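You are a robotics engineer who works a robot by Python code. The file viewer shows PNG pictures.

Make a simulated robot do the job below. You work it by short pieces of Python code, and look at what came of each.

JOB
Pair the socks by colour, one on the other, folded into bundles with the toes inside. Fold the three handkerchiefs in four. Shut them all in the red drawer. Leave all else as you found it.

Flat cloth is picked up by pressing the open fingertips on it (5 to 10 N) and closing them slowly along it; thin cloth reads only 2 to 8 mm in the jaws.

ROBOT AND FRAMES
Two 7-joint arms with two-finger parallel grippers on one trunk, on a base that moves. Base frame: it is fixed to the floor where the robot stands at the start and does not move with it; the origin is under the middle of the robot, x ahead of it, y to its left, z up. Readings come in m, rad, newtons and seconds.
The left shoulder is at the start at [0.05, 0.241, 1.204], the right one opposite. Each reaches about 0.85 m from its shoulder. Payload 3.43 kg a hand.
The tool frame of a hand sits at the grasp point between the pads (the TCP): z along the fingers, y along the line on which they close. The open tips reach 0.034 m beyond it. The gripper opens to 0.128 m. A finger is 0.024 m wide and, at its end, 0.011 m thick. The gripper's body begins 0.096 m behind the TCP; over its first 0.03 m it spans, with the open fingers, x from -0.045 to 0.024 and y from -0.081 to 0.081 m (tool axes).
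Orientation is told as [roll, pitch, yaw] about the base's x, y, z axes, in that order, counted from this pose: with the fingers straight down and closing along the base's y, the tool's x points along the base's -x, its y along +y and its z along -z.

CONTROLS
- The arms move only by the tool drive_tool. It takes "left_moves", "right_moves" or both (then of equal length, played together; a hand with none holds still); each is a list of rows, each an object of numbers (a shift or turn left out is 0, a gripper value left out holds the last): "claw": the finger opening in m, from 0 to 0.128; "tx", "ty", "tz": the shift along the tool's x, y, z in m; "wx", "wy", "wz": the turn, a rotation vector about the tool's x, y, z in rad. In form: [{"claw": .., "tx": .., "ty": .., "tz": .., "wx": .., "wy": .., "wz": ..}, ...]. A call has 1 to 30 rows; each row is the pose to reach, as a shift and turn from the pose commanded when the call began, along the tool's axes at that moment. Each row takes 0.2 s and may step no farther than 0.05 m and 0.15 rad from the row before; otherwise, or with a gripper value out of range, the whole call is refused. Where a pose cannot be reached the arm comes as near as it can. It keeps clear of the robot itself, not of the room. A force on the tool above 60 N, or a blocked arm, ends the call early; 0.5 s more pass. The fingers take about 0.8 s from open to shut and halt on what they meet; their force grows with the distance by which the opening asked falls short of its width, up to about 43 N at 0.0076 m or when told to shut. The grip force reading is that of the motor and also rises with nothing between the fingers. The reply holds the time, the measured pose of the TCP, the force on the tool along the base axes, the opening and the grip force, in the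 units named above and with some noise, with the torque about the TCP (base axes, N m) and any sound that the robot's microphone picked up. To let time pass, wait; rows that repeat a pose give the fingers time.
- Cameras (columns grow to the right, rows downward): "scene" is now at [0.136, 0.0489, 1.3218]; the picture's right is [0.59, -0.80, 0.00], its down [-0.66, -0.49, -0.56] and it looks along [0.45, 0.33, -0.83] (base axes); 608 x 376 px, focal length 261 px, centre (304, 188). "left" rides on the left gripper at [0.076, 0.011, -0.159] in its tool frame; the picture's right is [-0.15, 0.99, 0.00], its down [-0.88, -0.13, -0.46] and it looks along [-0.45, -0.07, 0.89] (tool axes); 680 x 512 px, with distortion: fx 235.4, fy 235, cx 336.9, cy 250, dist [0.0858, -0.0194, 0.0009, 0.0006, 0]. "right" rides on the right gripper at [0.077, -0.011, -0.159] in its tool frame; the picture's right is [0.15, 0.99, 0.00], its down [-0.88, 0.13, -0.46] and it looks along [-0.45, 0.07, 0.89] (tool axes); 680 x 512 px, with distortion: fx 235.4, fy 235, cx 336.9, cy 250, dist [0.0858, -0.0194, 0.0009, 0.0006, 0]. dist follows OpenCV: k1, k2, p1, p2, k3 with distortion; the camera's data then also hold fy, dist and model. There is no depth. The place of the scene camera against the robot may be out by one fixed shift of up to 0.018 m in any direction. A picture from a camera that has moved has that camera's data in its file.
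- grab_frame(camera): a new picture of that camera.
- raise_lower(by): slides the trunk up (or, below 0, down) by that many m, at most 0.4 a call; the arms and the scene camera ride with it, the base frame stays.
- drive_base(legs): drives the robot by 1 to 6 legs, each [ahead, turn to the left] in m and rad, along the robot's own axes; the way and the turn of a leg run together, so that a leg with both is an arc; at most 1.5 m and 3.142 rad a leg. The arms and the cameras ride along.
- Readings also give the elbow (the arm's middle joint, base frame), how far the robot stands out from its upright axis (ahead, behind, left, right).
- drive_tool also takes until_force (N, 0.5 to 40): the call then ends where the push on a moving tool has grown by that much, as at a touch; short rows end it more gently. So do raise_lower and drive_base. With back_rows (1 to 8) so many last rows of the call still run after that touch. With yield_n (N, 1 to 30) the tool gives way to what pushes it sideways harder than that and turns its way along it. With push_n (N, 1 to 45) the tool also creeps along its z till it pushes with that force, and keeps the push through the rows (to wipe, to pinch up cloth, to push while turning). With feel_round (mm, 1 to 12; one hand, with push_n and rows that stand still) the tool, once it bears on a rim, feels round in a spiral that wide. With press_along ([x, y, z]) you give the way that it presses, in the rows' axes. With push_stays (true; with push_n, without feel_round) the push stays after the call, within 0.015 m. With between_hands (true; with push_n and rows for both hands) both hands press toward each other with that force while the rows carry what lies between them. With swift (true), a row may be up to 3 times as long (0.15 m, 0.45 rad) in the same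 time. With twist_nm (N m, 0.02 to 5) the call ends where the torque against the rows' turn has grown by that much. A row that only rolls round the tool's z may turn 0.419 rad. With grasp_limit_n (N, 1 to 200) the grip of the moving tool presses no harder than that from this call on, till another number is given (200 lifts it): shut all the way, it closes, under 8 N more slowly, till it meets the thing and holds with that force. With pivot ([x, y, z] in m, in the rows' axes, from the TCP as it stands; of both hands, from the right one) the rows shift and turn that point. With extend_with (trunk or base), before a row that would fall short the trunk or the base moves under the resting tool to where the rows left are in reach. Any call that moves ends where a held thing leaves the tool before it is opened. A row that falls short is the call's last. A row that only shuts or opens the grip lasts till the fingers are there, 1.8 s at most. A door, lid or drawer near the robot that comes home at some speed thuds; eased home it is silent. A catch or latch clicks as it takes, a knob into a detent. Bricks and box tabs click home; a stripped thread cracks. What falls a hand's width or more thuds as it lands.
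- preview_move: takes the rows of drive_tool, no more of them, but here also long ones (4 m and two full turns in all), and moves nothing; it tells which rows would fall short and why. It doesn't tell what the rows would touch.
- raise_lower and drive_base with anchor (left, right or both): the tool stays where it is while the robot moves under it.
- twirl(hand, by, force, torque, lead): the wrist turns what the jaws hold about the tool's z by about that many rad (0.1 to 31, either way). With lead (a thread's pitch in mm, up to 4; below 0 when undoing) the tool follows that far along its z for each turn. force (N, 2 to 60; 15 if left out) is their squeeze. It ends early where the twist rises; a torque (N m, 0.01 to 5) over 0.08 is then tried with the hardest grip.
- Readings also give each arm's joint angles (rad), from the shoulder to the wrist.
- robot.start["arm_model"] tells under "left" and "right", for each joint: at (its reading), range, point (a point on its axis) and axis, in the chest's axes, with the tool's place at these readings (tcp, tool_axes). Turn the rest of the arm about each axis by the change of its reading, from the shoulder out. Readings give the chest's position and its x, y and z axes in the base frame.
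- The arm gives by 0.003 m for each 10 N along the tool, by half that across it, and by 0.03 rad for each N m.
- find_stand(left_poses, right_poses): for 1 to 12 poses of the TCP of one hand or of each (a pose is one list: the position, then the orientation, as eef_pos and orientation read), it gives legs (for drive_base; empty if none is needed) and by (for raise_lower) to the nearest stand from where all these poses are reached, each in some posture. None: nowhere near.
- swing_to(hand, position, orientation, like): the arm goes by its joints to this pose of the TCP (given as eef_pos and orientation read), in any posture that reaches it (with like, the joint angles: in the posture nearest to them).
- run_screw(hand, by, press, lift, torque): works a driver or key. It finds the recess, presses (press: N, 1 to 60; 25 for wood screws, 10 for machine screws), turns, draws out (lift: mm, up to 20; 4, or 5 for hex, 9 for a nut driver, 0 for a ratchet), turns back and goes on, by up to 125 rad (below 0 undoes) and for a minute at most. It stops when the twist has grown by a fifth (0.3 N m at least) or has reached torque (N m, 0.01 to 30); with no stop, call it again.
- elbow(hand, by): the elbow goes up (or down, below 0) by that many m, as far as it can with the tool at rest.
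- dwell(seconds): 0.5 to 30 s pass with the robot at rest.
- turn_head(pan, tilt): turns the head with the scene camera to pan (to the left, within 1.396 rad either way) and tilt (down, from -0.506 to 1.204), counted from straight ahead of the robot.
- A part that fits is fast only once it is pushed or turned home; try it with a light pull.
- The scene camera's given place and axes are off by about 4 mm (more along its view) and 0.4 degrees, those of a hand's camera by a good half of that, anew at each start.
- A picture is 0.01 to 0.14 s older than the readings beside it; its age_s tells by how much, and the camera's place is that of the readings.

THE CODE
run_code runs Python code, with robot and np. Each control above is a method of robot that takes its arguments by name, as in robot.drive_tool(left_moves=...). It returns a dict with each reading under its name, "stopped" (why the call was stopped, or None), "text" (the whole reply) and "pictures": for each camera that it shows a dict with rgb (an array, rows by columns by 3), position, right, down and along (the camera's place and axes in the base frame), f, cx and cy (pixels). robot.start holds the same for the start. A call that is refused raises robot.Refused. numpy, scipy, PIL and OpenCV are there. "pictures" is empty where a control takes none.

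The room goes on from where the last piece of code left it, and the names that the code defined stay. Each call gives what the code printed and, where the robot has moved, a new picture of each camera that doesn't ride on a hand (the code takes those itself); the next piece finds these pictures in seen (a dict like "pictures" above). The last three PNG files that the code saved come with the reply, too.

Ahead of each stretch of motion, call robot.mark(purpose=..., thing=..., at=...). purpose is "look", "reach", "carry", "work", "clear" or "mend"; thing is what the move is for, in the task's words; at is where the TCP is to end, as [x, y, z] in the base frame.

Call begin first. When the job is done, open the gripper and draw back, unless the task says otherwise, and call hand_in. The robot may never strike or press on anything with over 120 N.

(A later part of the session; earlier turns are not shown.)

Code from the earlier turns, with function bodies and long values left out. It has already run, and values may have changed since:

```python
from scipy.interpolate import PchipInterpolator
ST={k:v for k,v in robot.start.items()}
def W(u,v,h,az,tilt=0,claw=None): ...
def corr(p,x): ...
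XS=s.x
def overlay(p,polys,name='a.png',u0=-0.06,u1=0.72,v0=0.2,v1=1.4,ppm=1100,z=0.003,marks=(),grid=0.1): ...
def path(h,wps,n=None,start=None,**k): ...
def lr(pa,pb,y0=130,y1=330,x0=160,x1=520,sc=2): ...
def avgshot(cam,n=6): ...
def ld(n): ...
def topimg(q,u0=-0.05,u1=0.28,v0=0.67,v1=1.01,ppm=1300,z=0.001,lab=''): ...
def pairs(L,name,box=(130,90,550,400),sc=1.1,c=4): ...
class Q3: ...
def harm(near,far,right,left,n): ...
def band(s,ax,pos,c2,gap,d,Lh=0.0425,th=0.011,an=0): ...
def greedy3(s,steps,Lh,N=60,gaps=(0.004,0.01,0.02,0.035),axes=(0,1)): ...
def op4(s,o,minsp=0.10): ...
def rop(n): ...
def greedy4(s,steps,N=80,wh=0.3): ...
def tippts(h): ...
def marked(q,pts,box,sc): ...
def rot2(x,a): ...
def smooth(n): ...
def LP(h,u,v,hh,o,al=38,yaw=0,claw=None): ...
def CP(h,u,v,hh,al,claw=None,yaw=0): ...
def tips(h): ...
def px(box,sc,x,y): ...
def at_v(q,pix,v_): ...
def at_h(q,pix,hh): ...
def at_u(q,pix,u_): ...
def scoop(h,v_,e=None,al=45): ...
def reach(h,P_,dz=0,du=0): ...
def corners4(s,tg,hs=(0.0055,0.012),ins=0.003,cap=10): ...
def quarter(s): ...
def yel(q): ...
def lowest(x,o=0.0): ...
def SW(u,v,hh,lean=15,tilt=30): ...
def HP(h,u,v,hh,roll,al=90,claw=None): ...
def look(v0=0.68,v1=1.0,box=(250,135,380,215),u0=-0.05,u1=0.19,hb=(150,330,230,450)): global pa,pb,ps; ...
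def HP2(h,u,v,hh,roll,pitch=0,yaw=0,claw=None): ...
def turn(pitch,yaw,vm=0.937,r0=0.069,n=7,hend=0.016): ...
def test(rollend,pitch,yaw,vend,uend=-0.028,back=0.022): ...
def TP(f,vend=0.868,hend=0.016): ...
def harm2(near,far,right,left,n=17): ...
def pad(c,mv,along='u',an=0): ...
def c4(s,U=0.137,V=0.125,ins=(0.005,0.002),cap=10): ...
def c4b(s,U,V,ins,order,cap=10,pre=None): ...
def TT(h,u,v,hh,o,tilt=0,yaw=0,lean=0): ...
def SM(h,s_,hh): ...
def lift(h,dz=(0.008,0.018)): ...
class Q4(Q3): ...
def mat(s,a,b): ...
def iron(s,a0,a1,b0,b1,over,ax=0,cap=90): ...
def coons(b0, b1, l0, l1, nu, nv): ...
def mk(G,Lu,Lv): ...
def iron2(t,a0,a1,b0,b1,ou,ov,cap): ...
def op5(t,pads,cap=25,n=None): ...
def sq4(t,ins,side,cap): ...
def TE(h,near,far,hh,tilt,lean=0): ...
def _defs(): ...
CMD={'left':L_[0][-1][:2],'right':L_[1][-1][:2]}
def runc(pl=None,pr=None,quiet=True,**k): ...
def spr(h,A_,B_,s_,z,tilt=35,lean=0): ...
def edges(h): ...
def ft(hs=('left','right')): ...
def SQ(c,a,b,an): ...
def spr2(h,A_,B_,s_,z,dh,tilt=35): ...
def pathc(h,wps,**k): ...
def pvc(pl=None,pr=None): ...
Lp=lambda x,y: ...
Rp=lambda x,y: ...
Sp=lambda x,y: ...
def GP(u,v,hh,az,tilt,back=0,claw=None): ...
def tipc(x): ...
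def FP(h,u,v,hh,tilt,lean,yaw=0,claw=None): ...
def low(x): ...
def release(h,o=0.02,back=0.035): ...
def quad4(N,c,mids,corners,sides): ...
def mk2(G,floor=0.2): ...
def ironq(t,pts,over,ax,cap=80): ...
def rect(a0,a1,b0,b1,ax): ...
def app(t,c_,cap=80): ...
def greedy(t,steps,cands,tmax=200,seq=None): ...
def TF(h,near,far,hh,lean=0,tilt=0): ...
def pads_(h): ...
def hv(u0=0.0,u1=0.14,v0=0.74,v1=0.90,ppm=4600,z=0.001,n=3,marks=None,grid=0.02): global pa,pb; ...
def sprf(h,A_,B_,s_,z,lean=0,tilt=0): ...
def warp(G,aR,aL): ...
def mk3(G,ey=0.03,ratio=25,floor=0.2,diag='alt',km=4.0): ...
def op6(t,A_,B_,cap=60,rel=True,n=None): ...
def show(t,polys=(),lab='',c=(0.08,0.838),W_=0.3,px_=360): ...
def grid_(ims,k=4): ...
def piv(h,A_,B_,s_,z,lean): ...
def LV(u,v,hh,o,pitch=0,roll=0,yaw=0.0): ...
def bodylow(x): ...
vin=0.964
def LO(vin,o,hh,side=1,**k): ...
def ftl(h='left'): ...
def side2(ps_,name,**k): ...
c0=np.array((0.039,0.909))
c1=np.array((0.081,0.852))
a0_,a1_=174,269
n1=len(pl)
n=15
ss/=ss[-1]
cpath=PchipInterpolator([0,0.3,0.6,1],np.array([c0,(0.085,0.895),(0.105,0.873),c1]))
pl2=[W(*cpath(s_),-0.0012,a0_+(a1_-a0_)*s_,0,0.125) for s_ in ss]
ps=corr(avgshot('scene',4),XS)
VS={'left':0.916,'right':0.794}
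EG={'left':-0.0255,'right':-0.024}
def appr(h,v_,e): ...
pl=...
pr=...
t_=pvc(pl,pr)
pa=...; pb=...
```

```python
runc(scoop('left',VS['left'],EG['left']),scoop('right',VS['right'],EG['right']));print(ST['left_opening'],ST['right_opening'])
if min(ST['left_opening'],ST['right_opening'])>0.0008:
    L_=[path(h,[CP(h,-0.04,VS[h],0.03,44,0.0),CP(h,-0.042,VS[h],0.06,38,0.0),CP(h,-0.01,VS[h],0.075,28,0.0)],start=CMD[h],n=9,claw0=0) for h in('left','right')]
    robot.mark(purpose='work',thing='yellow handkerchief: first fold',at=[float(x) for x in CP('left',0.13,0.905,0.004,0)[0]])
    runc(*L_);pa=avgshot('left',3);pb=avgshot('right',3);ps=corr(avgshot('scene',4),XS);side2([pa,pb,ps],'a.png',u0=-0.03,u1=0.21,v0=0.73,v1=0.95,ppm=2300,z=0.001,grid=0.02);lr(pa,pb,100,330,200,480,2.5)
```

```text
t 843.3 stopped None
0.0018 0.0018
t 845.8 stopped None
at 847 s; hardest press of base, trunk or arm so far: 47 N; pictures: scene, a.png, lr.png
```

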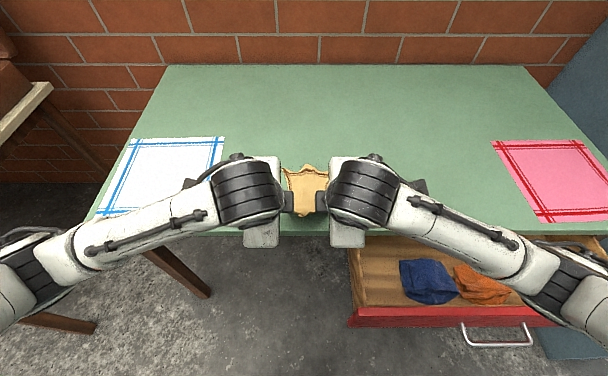

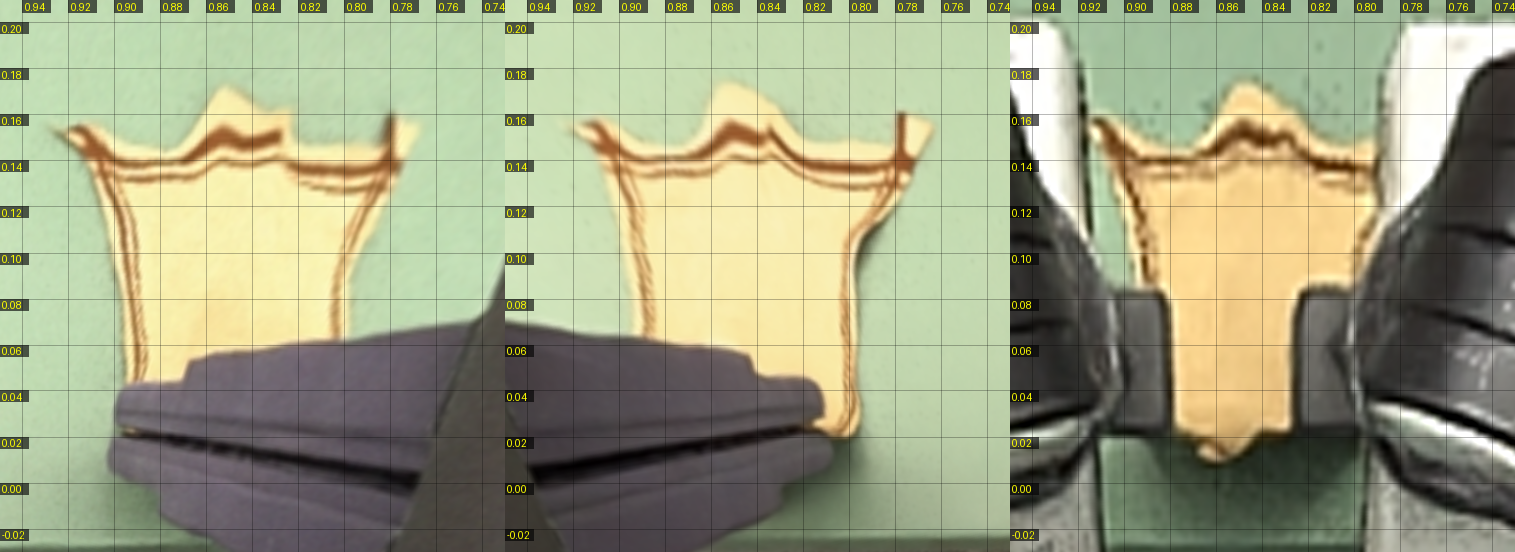

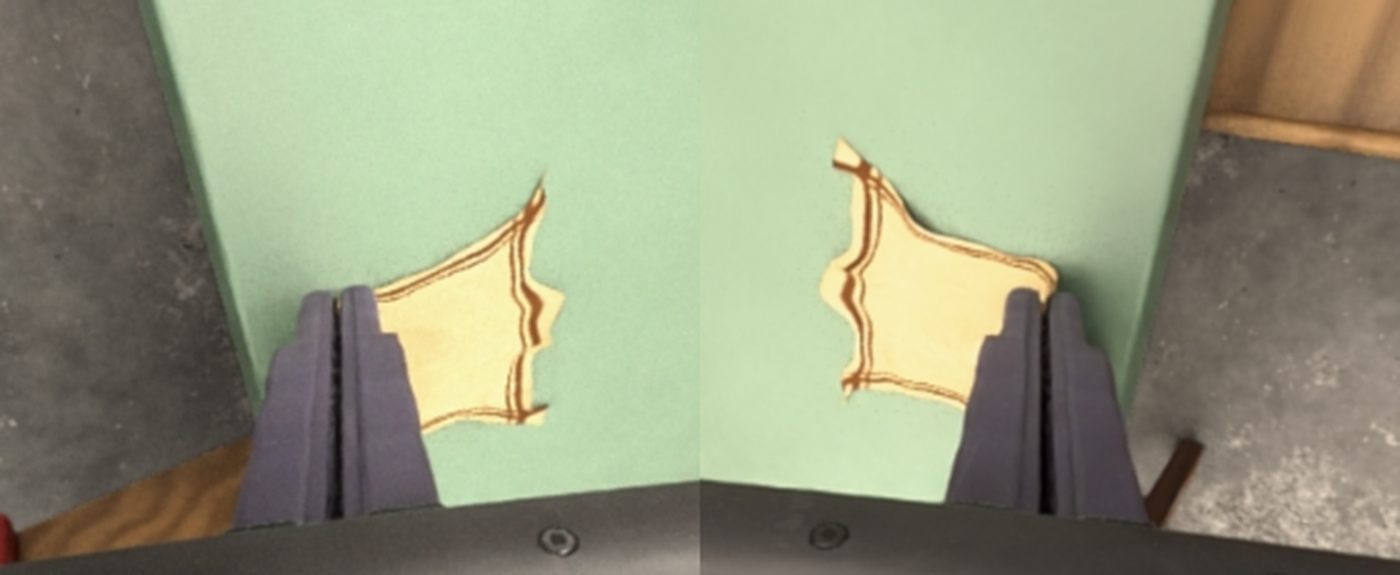

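```python
TG={'left':(0.138,0.911),'right':(0.131,0.785)}
def arc(h,wp,**k):
    return path(h,[CP(h,u_+(TG[h][0]-0.135)*s_,VS[h]+(TG[h][1]-VS[h])*s_,h_,l_,0.0) for u_,h_,l_,s_ in wp],start=CMD[h],claw0=0,**k)
wp=[(0.04,0.084,18,0.3),(0.09,0.068,9,0.6),(0.122,0.04,3,0.9),(0.133,0.018,0,1)]
L_=[arc(h,wp,n=11) for h in('left','right')];t_=pvc(*L_)
if 'every row is in reach' in t_:
    runc(*L_);pa=avgshot('left',3);pb=avgshot('right',3);ps=corr(avgshot('scene',4),XS);side2([pa,pb,ps],'a.png',u0=-0.01,u1=0.21,v0=0.73,v1=0.95,ppm=2300,z=0.001,grid=0.02);lr(pa,pb,130,330,200,480,2.5)
```

```text
preview(11): every row is in reach
t 849.4 stopped None
at 851 s; hardest press of base, trunk or arm so far: 47 N; pictures: scene, a.png, lr.png
```

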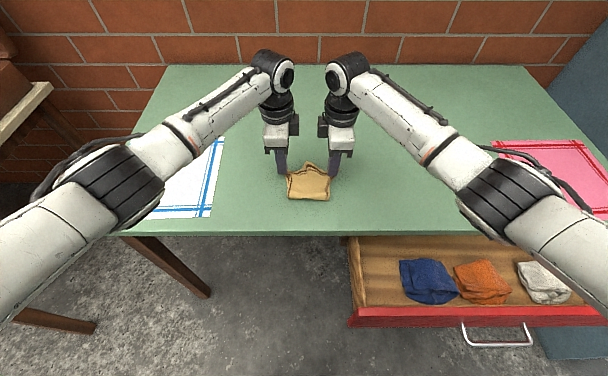

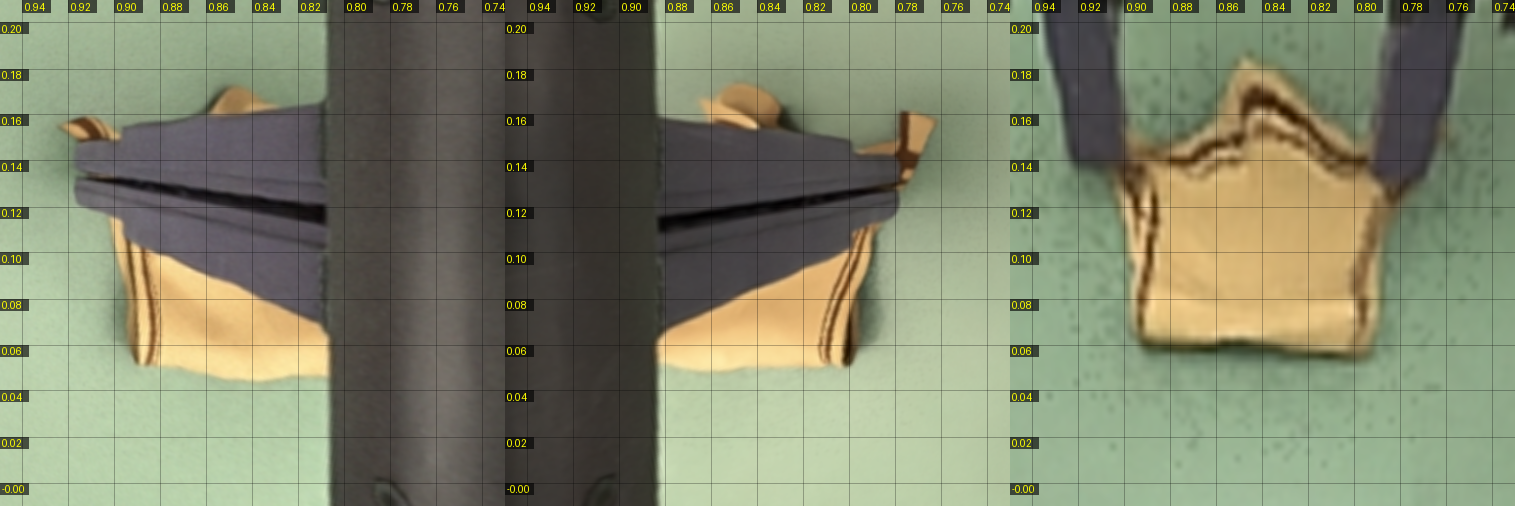

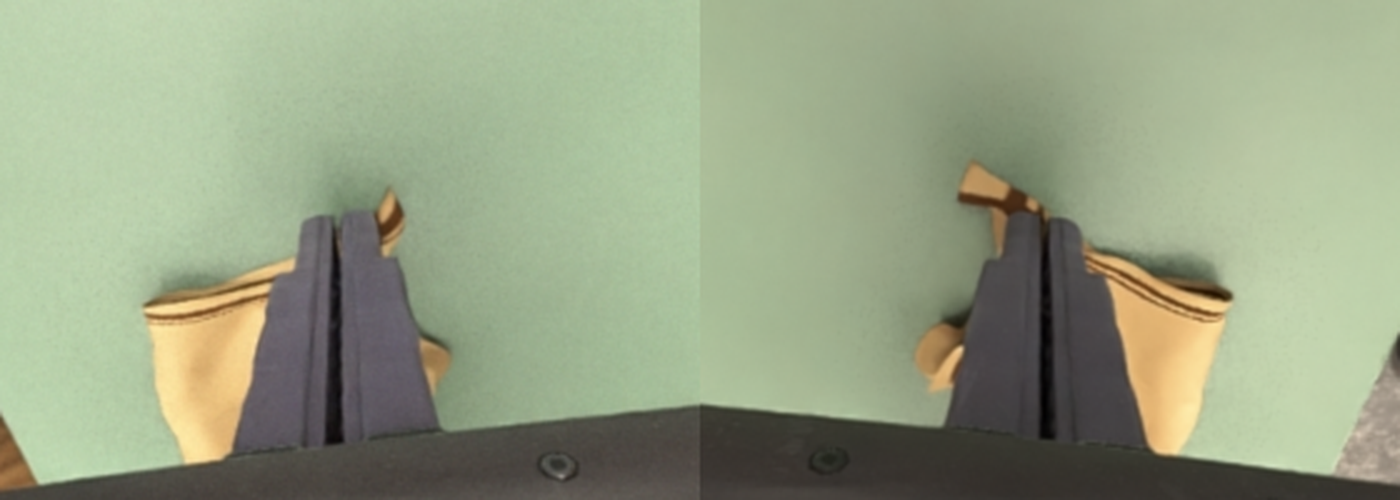

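```python
TG={'left':(0.142,0.911),'right':(0.135,0.783)}
P0={'left':[(0.061,0.896),(0.146,0.903)],'right':[(0.060,0.797),(0.139,0.786)]};L_=[]
for h in('left','right'):
    u_,v_=TG[h];x=[CP(h,u_-0.002,v_,0.011,0,0.0),CP(h,u_,v_,0.006,0,0.0),CP(h,u_+0.003,v_,0.0055,0,0.008),CP(h,u_+0.009,v_,0.006,0,0.02),CP(h,u_+0.013,v_,0.007,0,0.028),CP(h,u_+0.013,v_,0.018,0,0.03)]
    x+=path(h,[CP(h,u_,v_,0.035,0,0.05),TF(h,np.add(P0[h][0],(-0.016,0)),np.add(P0[h][1],(0.02,0)),0.03)],start=x[-1][:2],claw0=0.03,n=6);L_.append(x)
t_=pvc(*L_)
if 'every row is in reach' in t_:
    runc(*L_);hv(0.03,0.20,0.74,0.95,4600,marks=P0['left']+P0['right'],n=4);ps=corr(avgshot('scene',4),XS);overlay(ps,[],'a.png',0.0,0.22,0.72,0.97,3400,0.002,grid=0.02)
```

```text
preview(12): every row is in reach
t 856.9 stopped None
at 857 s; hardest press of base, trunk or arm so far: 47 N; pictures: scene, ab.png, a.png
```

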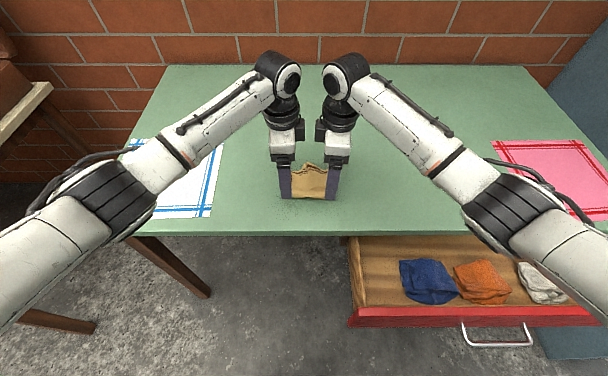

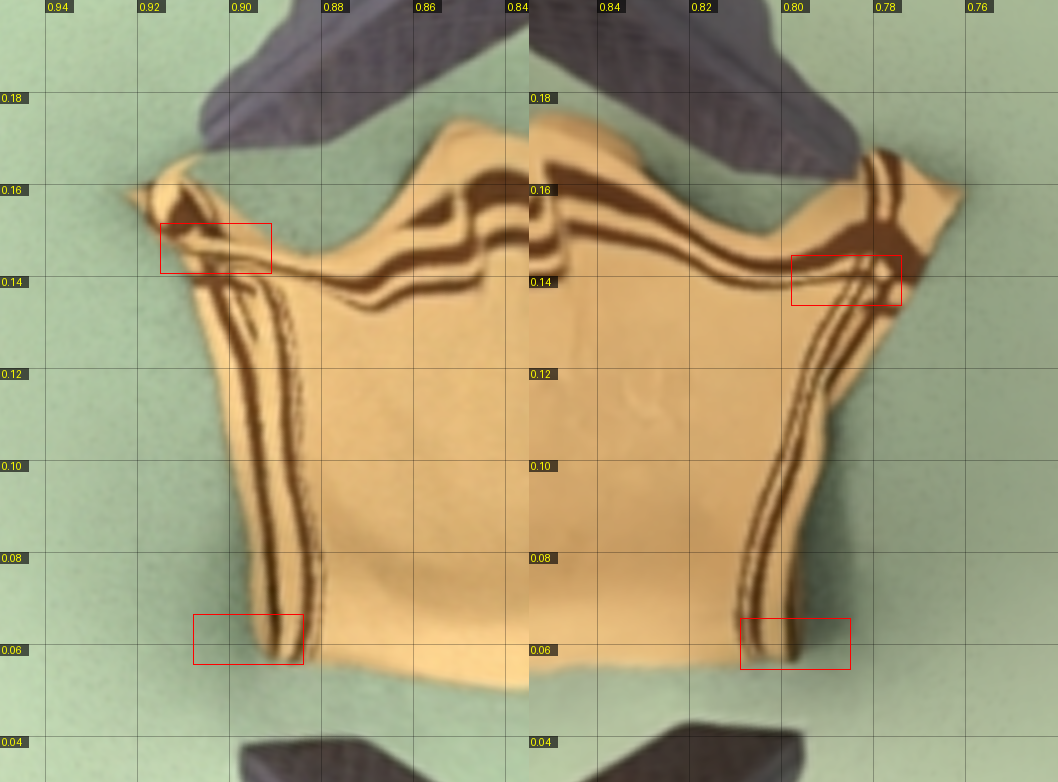

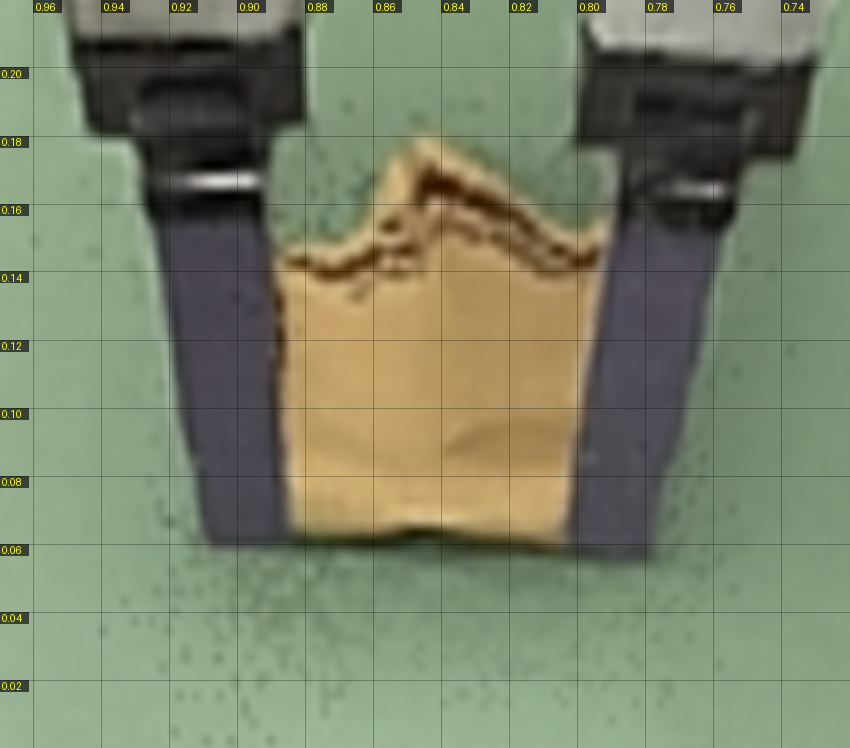

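```python
P0={'left':[(0.062,0.894),(0.145,0.903)],'right':[(0.061,0.799),(0.143,0.784)]}
P1={'left':[(0.055,0.948),(0.150,0.954)],'right':[(0.055,0.745),(0.150,0.736)]}
HH={'left':-0.014,'right':-0.013};LE={'left':-0.2,'right':-0.5};L_=[]
for h in('left','right'):
    x=path(h,[sprf(h,P0,P1,0,0.016,LE[h])],start=CMD[h],n=4)+[sprf(h,P0,P1,0,z,LE[h]) for z in(0.010,0.005,0.001,-0.004,-0.010,HH[h])]
    x+=[sprf(h,P0,P1,s_,HH[h],LE[h]) for s_ in(0.02,0.08,0.16,0.24,0.32,0.40,0.48,0.56,0.62,0.65)];L_.append(x)
t_=pvc(*L_)
if 'every row is in reach' in t_:
    robot.mark(purpose='mend',thing='yellow handkerchief: spread it, folded in two',at=[float(x) for x in sprf('left',P0,P1,1,0)[0]])
    runc(*L_);ft();hv(0.03,0.19,0.71,0.98,4400);ps=corr(avgshot('scene',4),XS);overlay(ps,[],'a.png',0.02,0.21,0.70,0.99,3400,0.002,grid=0.02)
```

```text
preview(20): every row is in reach
t 862.0 stopped None
left Fuvz [ 0.5 -8.7 25.2] M(near+) 0.17 of 1.12 lean 0.29 h 1.16 [[0.058, 0.932], [0.147, 0.939]] o 0.0781
right Fuvz [ 4.2  4.6 22.8] M(near+) 0.87 of 1.01 lean 0.23 h 0.28 [[0.058, 0.757], [0.146, 0.746]] o 0.0774
at 862 s; hardest press of base, trunk or arm so far: 47 N; pictures: scene, ab.png, a.png
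```

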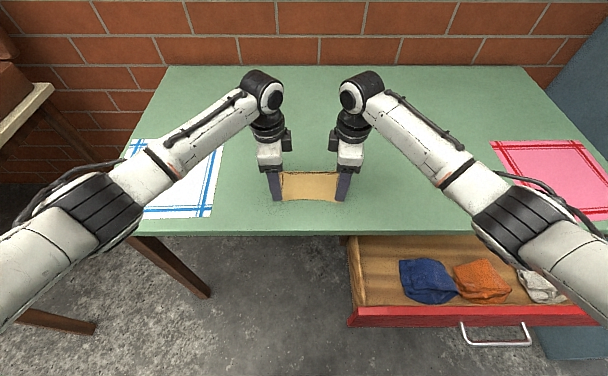

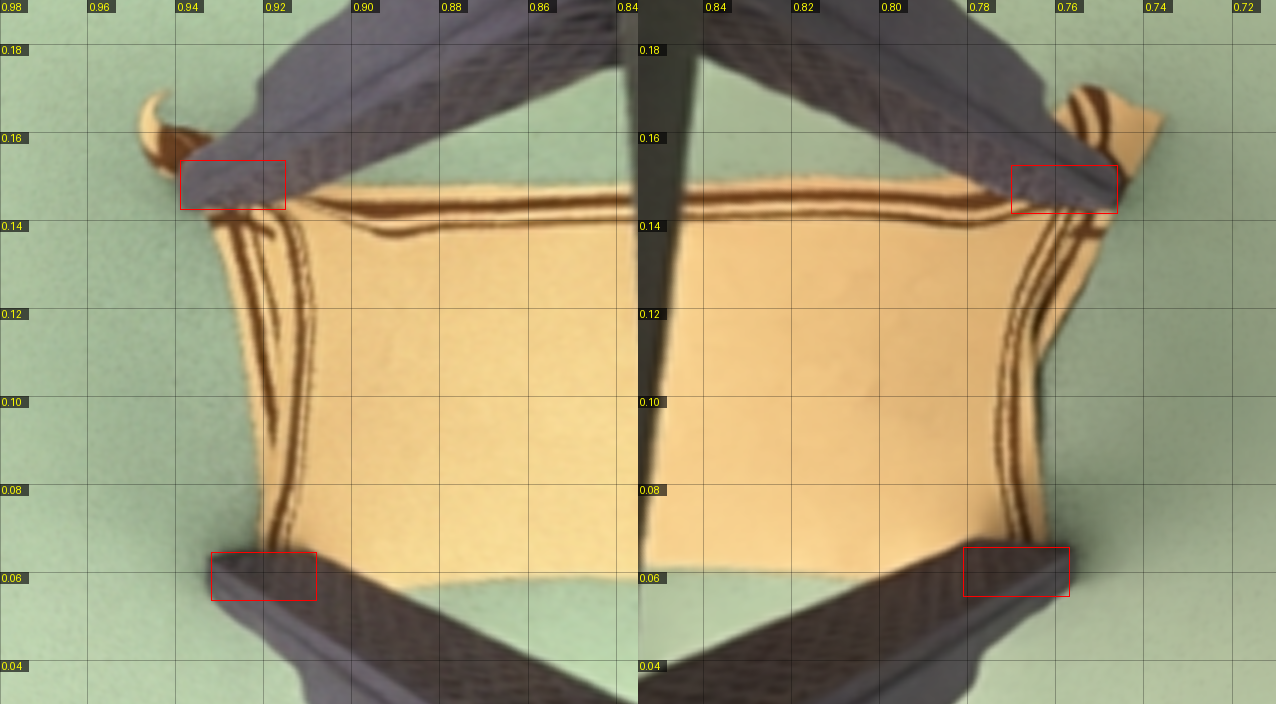

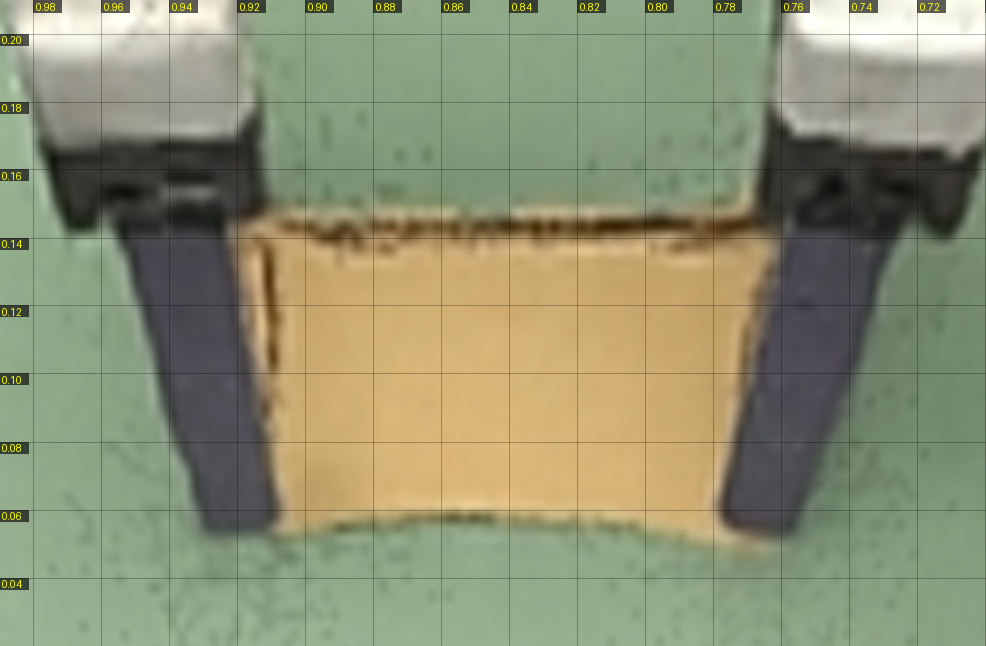

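```python
Pk={h:[tuple(x) for x in (np.array(P0[h])+(np.array(P1[h])-np.array(P0[h]))*0.65)] for h in P0}
P1={'left':[(0.054,0.946),(0.151,0.953)],'right':[(0.054,0.747),(0.151,0.737)]}
HH={'left':-0.015,'right':-0.015};LE={'left':-0.2,'right':-0.65}
L_=[[sprf(h,Pk,P1,s_,HH[h],LE[h]) for s_ in(0.08,0.25,0.45,0.65,0.85,1)] for h in('left','right')]
runc(*L_);ft();hv(0.03,0.19,0.70,0.99,4200)
```

```text
t 863.7 stopped None
left Fuvz [  1.5 -10.   25.6] M(near+) 0.42 of 1.23 lean 0.29 h 0.92 [[0.055, 0.948], [0.151, 0.954]] o 0.085
right Fuvz [ 5.  10.9 25. ] M(near+) 0.95 of 1.21 lean 0.11 h 0.23 [[0.055, 0.743], [0.151, 0.734]] o 0.0857
at 864 s; hardest press of base, trunk or arm so far: 47 N; pictures: scene, ab.png
```

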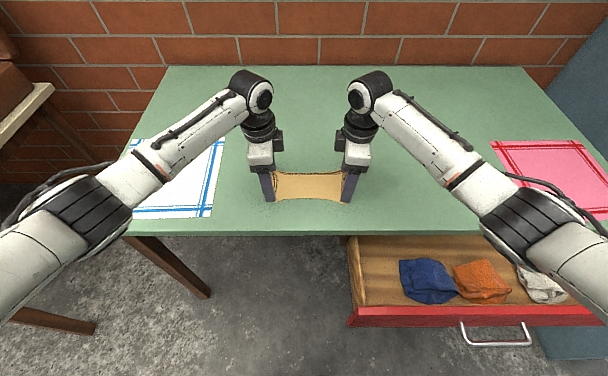

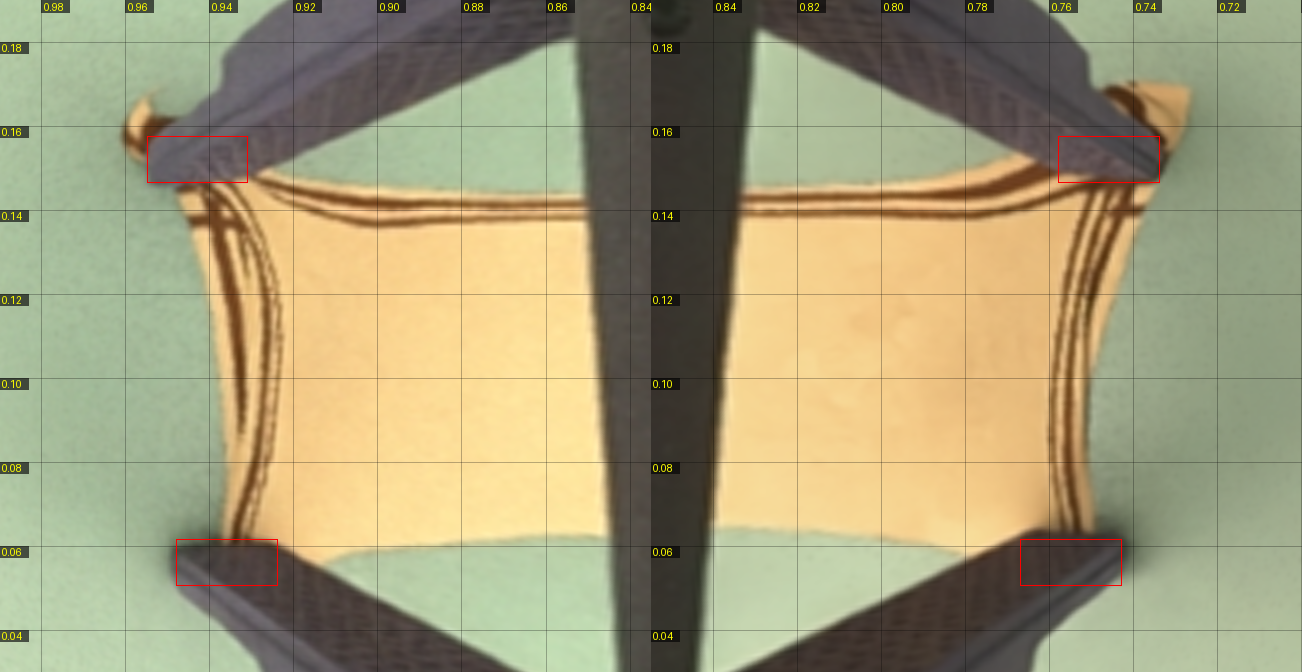

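```python
Pk=P1;P1={'left':[(0.052,0.956),(0.153,0.962)],'right':[(0.052,0.737),(0.153,0.728)]}
HH={'left':-0.017,'right':-0.017};LE={'left':-0.3,'right':-0.75}
L_=[[sprf(h,Pk,P1,s_,HH[h],LE[h]) for s_ in(0.08,0.28,0.52,0.78,1)] for h in('left','right')]
runc(*L_);ft();hv(0.03,0.19,0.69,1.0,4200)
```

```text
t 865.3 stopped None
left Fuvz [  3.4 -10.8  27.4] M(near+) 0.64 of 1.38 lean 0.17 h 0.82 [[0.053, 0.957], [0.154, 0.962]] o 0.09
right Fuvz [ 4.2 12.  28.5] M(near+) 0.96 of 1.43 lean 0.11 h 0.10 [[0.054, 0.734], [0.154, 0.727]] o 0.0896
at 865 s; hardest press of base, trunk or arm so far: 47 N; pictures: scene, ab.png
```

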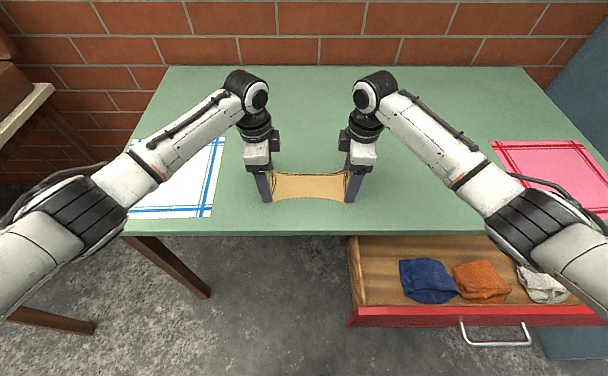

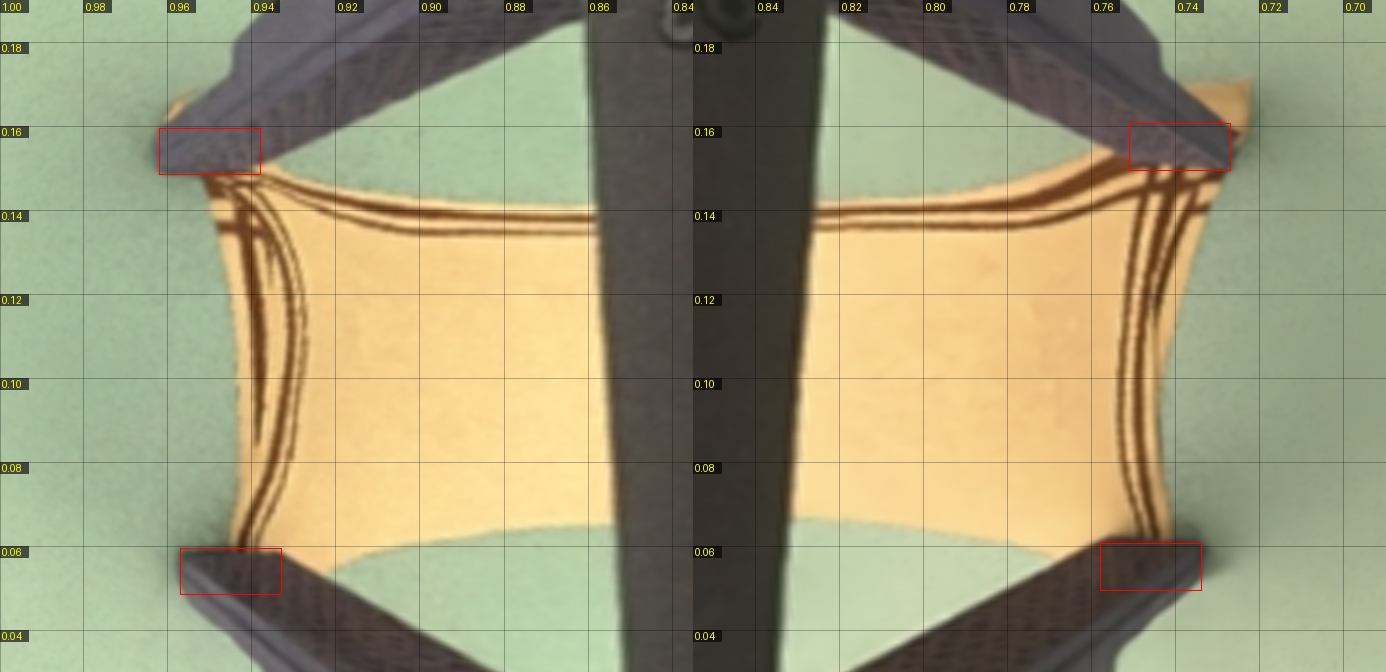

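```python
Pk=P1;P1={'left':[(0.052,0.966),(0.153,0.970)],'right':[(0.052,0.726),(0.153,0.719)]}
HH={'left':-0.019,'right':-0.018};LE={'left':-0.55,'right':-0.85}
L_=[[sprf(h,Pk,P1,s_,HH[h],LE[h]) for s_ in(0.08,0.28,0.52,0.78,1)] for h in('left','right')]
runc(*L_);ft();hv(0.03,0.19,0.69,1.0,4200)
```

```text
t 866.8 stopped None
left Fuvz [  3.  -14.3  30.6] M(near+) 0.55 of 1.55 lean 0.18 h 0.62 [[0.054, 0.965], [0.155, 0.968]] o 0.09
right Fuvz [ 1.9 15.6 27.9] M(near+) 0.54 of 1.40 lean 0.11 h 0.02 [[0.054, 0.725], [0.154, 0.719]] o 0.0896
at 867 s; hardest press of base, trunk or arm so far: 47 N; pictures: scene, ab.png
```

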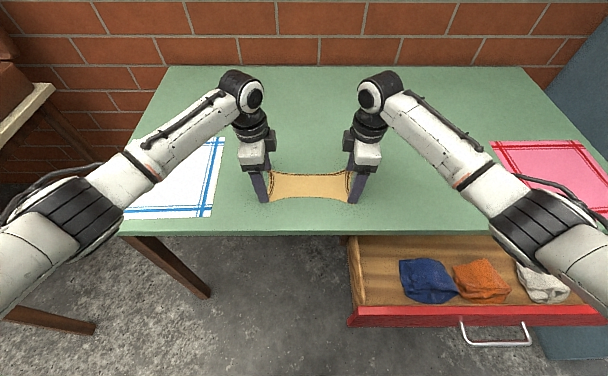

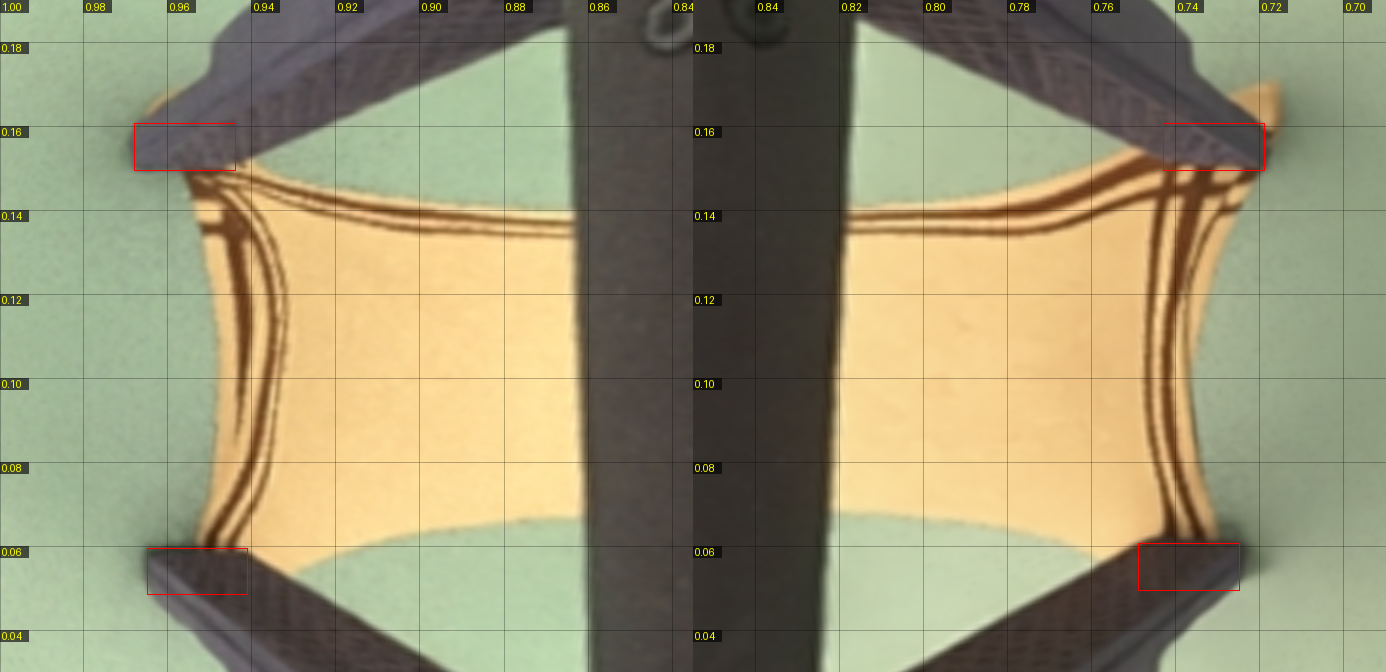

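```python
Pk=P1;P1={'left':[(0.046,0.974),(0.159,0.976)],'right':[(0.046,0.718),(0.159,0.713)]}
HH={'left':-0.021,'right':-0.021};LE={'left':-0.6,'right':-0.85}
L_=[[sprf(h,Pk,P1,s_,HH[h],LE[h]) for s_ in(0.1,0.32,0.56,0.8,1)] for h in('left','right')]
runc(*L_);ft();hv(0.03,0.19,0.69,1.0,4200)
```

```text
t 868.0 stopped None
left Fuvz [  2.8 -13.7  33.8] M(near+) 0.42 of 1.90 lean 0.12 h 0.62 [[0.049, 0.972], [0.161, 0.974]] o 0.1012
right Fuvz [ 5.2 11.9 31.7] M(near+) 0.84 of 1.78 lean -0.29 h -0.40 [[0.048, 0.717], [0.161, 0.712]] o 0.1015
at 868 s; hardest press of base, trunk or arm so far: 47 N; pictures: scene, ab.png
```

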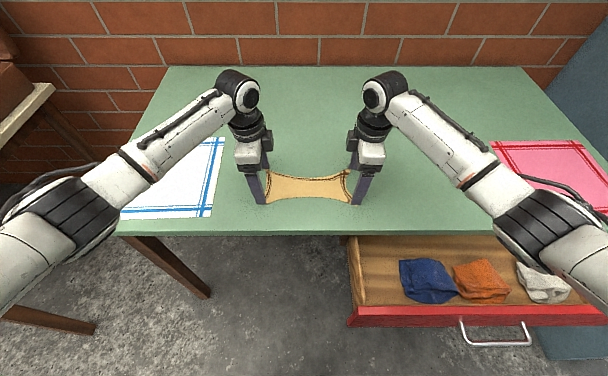

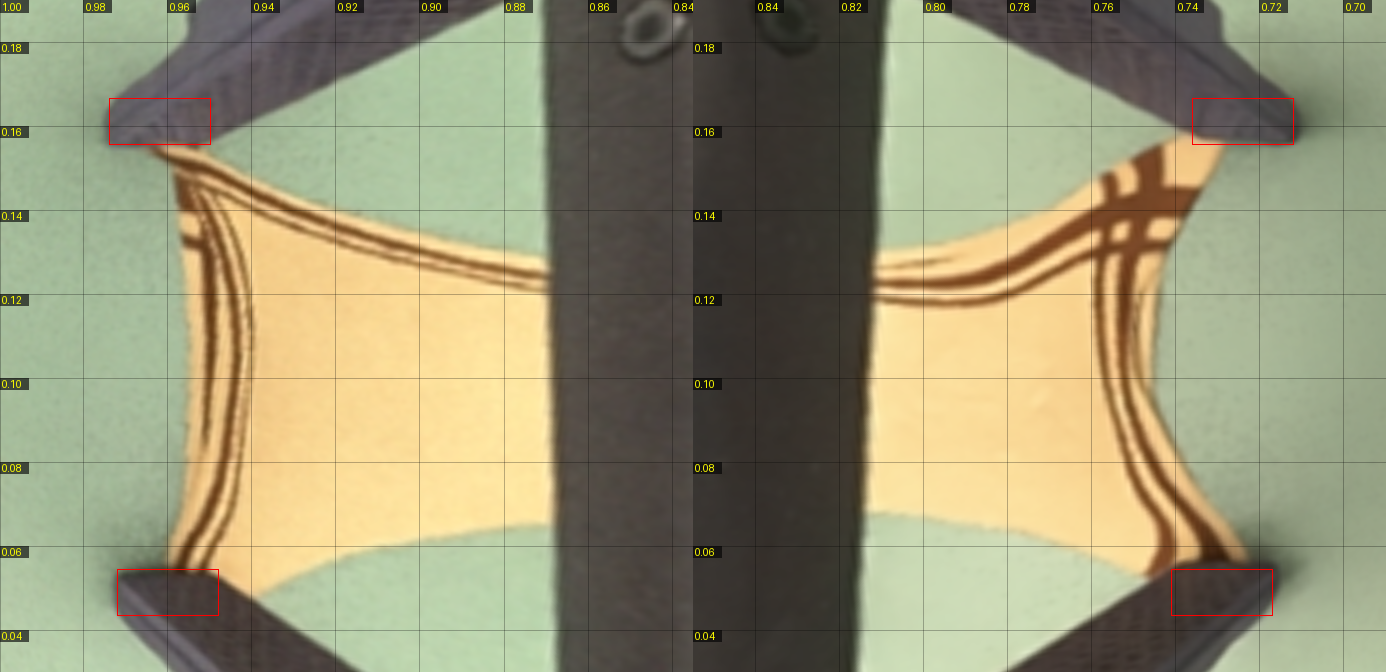

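```python
Pr={'left':[(0.051,0.957),(0.157,0.959)],'right':[(0.051,0.733),(0.159,0.728)]}
Ph={'left':[(0.04,0.92),(0.16,0.92)],'right':[(0.04,0.775),(0.16,0.775)]};L_=[]
for h in('left','right'):
    x=[sprf(h,P1,Pr,s_,z,LE[h]) for s_,z in((0.3,-0.018),(0.65,-0.013),(0.9,-0.007),(1,-0.001),(1,0.007),(1,0.018))]
    x+=path(h,[TF(h,*Ph[h],0.035)],start=x[-1][:2],n=4,claw0=x[-1][2]);L_.append(x)
runc(*L_);hv(0.03,0.19,0.70,0.99,4400,marks=[]);ps=corr(avgshot('scene',4),XS);overlay(ps,[],'a.png',0.02,0.21,0.70,0.99,3400,0.002,grid=0.02)
```

```text
t 871.0 stopped None
at 871 s; hardest press of base, trunk or arm so far: 47 N; pictures: scene, ab.png, a.png
```

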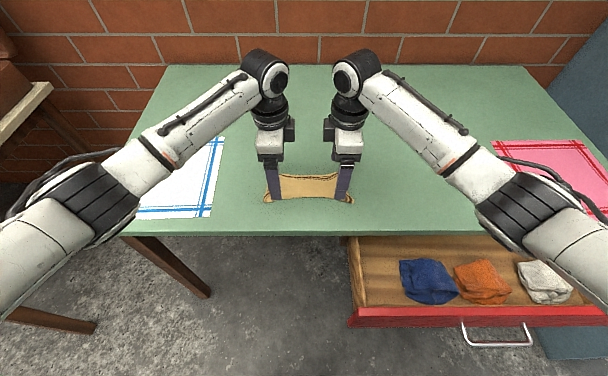

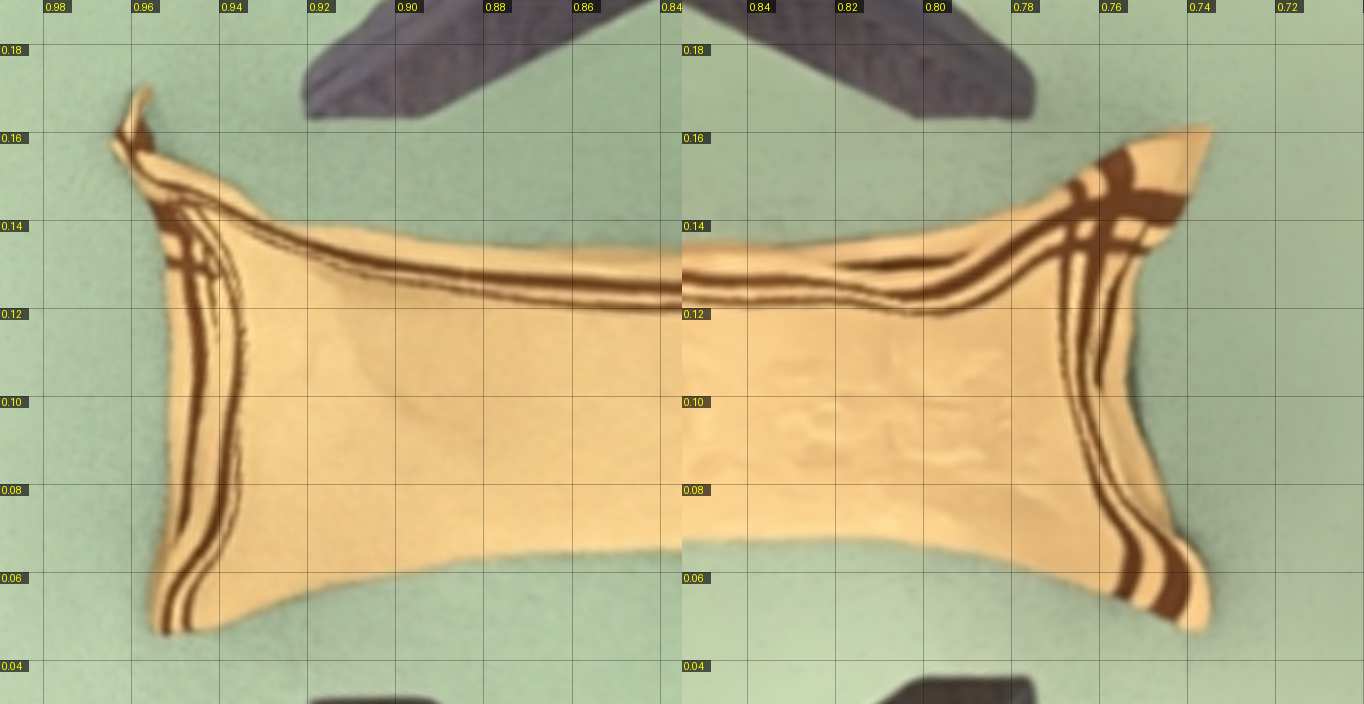

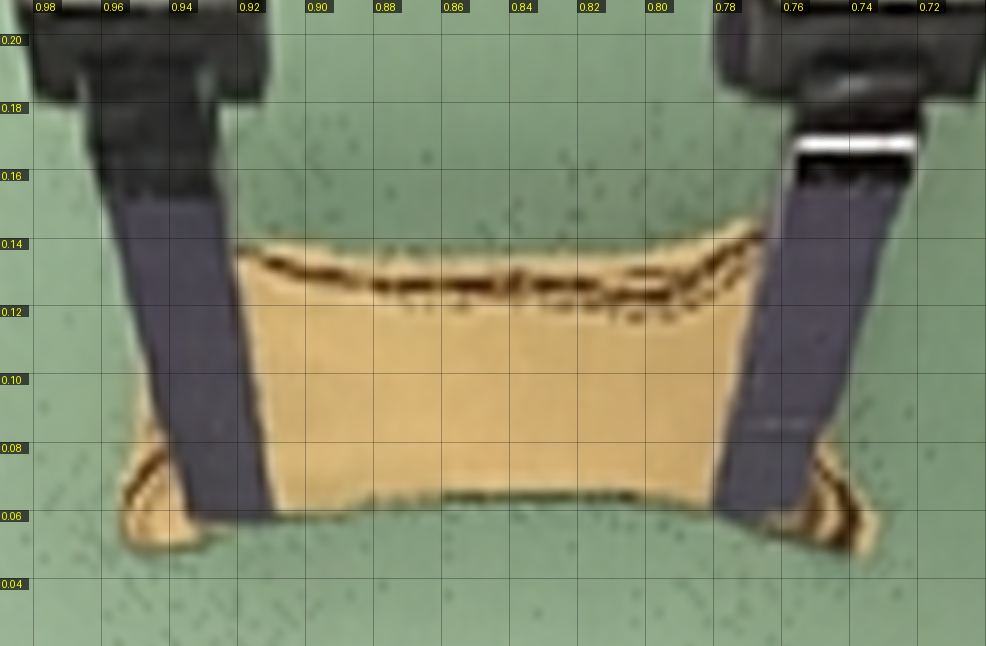

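```python
def mkh(G,Lu,Lv,ey=0.03,ratio=10,floor=0.15,km=4.0):
    t=Q4(G,Lu,Lv,ey=ey,ratio=ratio,floor=floor);t.kmax=km
    for k_ in range(3): t.step(np.zeros(0,int),np.zeros((0,2)),iso=0.02,its=3)
    return t
def remap(G,am,bm,nu,nv):
    """am,bm: (material fractions, geometric fractions)"""
    out=np.zeros((nu,nv,2));N0,N1=G.shape[:2]
    for i,a in enumerate(np.linspace(0,1,nu)):
        for j,b in enumerate(np.linspace(0,1,nv)):
            x=np.interp(a,*am)*(N0-1);y=np.interp(b,*bm)*(N1-1);i0=min(int(x),N0-2);j0=min(int(y),N1-2);x-=i0;y-=j0
            out[i,j]=G[i0,j0]*(1-x)*(1-y)+G[i0+1,j0]*x*(1-y)+G[i0,j0+1]*(1-x)*y+G[i0+1,j0+1]*x*y
    return out
Gs=coons([(0.052,0.797),(0.052,0.895)],[(0.16,0.765),(0.148,0.803),(0.172,0.85),(0.146,0.882),(0.158,0.918)],[(0.052,0.797),(0.11,0.792),(0.16,0.765)],[(0.052,0.895),(0.12,0.90),(0.158,0.918)],30,50)
Gs=remap(Gs,([0,0.72,1],[0,0.8,1]),([0,0.14,0.86,1],[0,0.085,0.915,1]),12,23)
A0_={'left':[(0.062,0.894),(0.145,0.903)],'right':[(0.061,0.799),(0.143,0.784)]};B0_={'left':[(0.058,0.920),(0.147,0.927)],'right':[(0.058,0.769),(0.146,0.758)]};C0_={'left':[(0.054,0.953),(0.155,0.956)],'right':[(0.054,0.737),(0.154,0.731)]}
o1=[(0.052,0.92),(0.058,0.85),(0.05,0.765),(0.10,0.763),(0.165,0.736),(0.149,0.78),(0.148,0.91),(0.16,0.945),(0.14,0.932),(0.08,0.921)]
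o2=[(0.048,0.953),(0.062,0.905),(0.068,0.83),(0.06,0.765),(0.05,0.73),(0.10,0.736),(0.17,0.715),(0.142,0.78),(0.14,0.87),(0.146,0.925),(0.16,0.96),(0.10,0.948)]
ims=[]
for kw in(dict(),dict(ratio=4),dict(ey=0.06,km=0.5),dict(ey=0.06,km=0.0,ratio=4)):
    t=mkh(Gs,0.1325,0.265,**kw);op6(t,A0_,B0_,60,rel=False);ims.append(show(t,[o1],str(kw),c=(0.105,0.845),W_=0.28));op6(t,B0_,C0_,60,rel=False);ims.append(show(t,[o2],'',c=(0.105,0.845),W_=0.28))
grid_(ims)
```

```text
at 871 s; hardest press of base, trunk or arm so far: 47 N; pictures: sim.png
```

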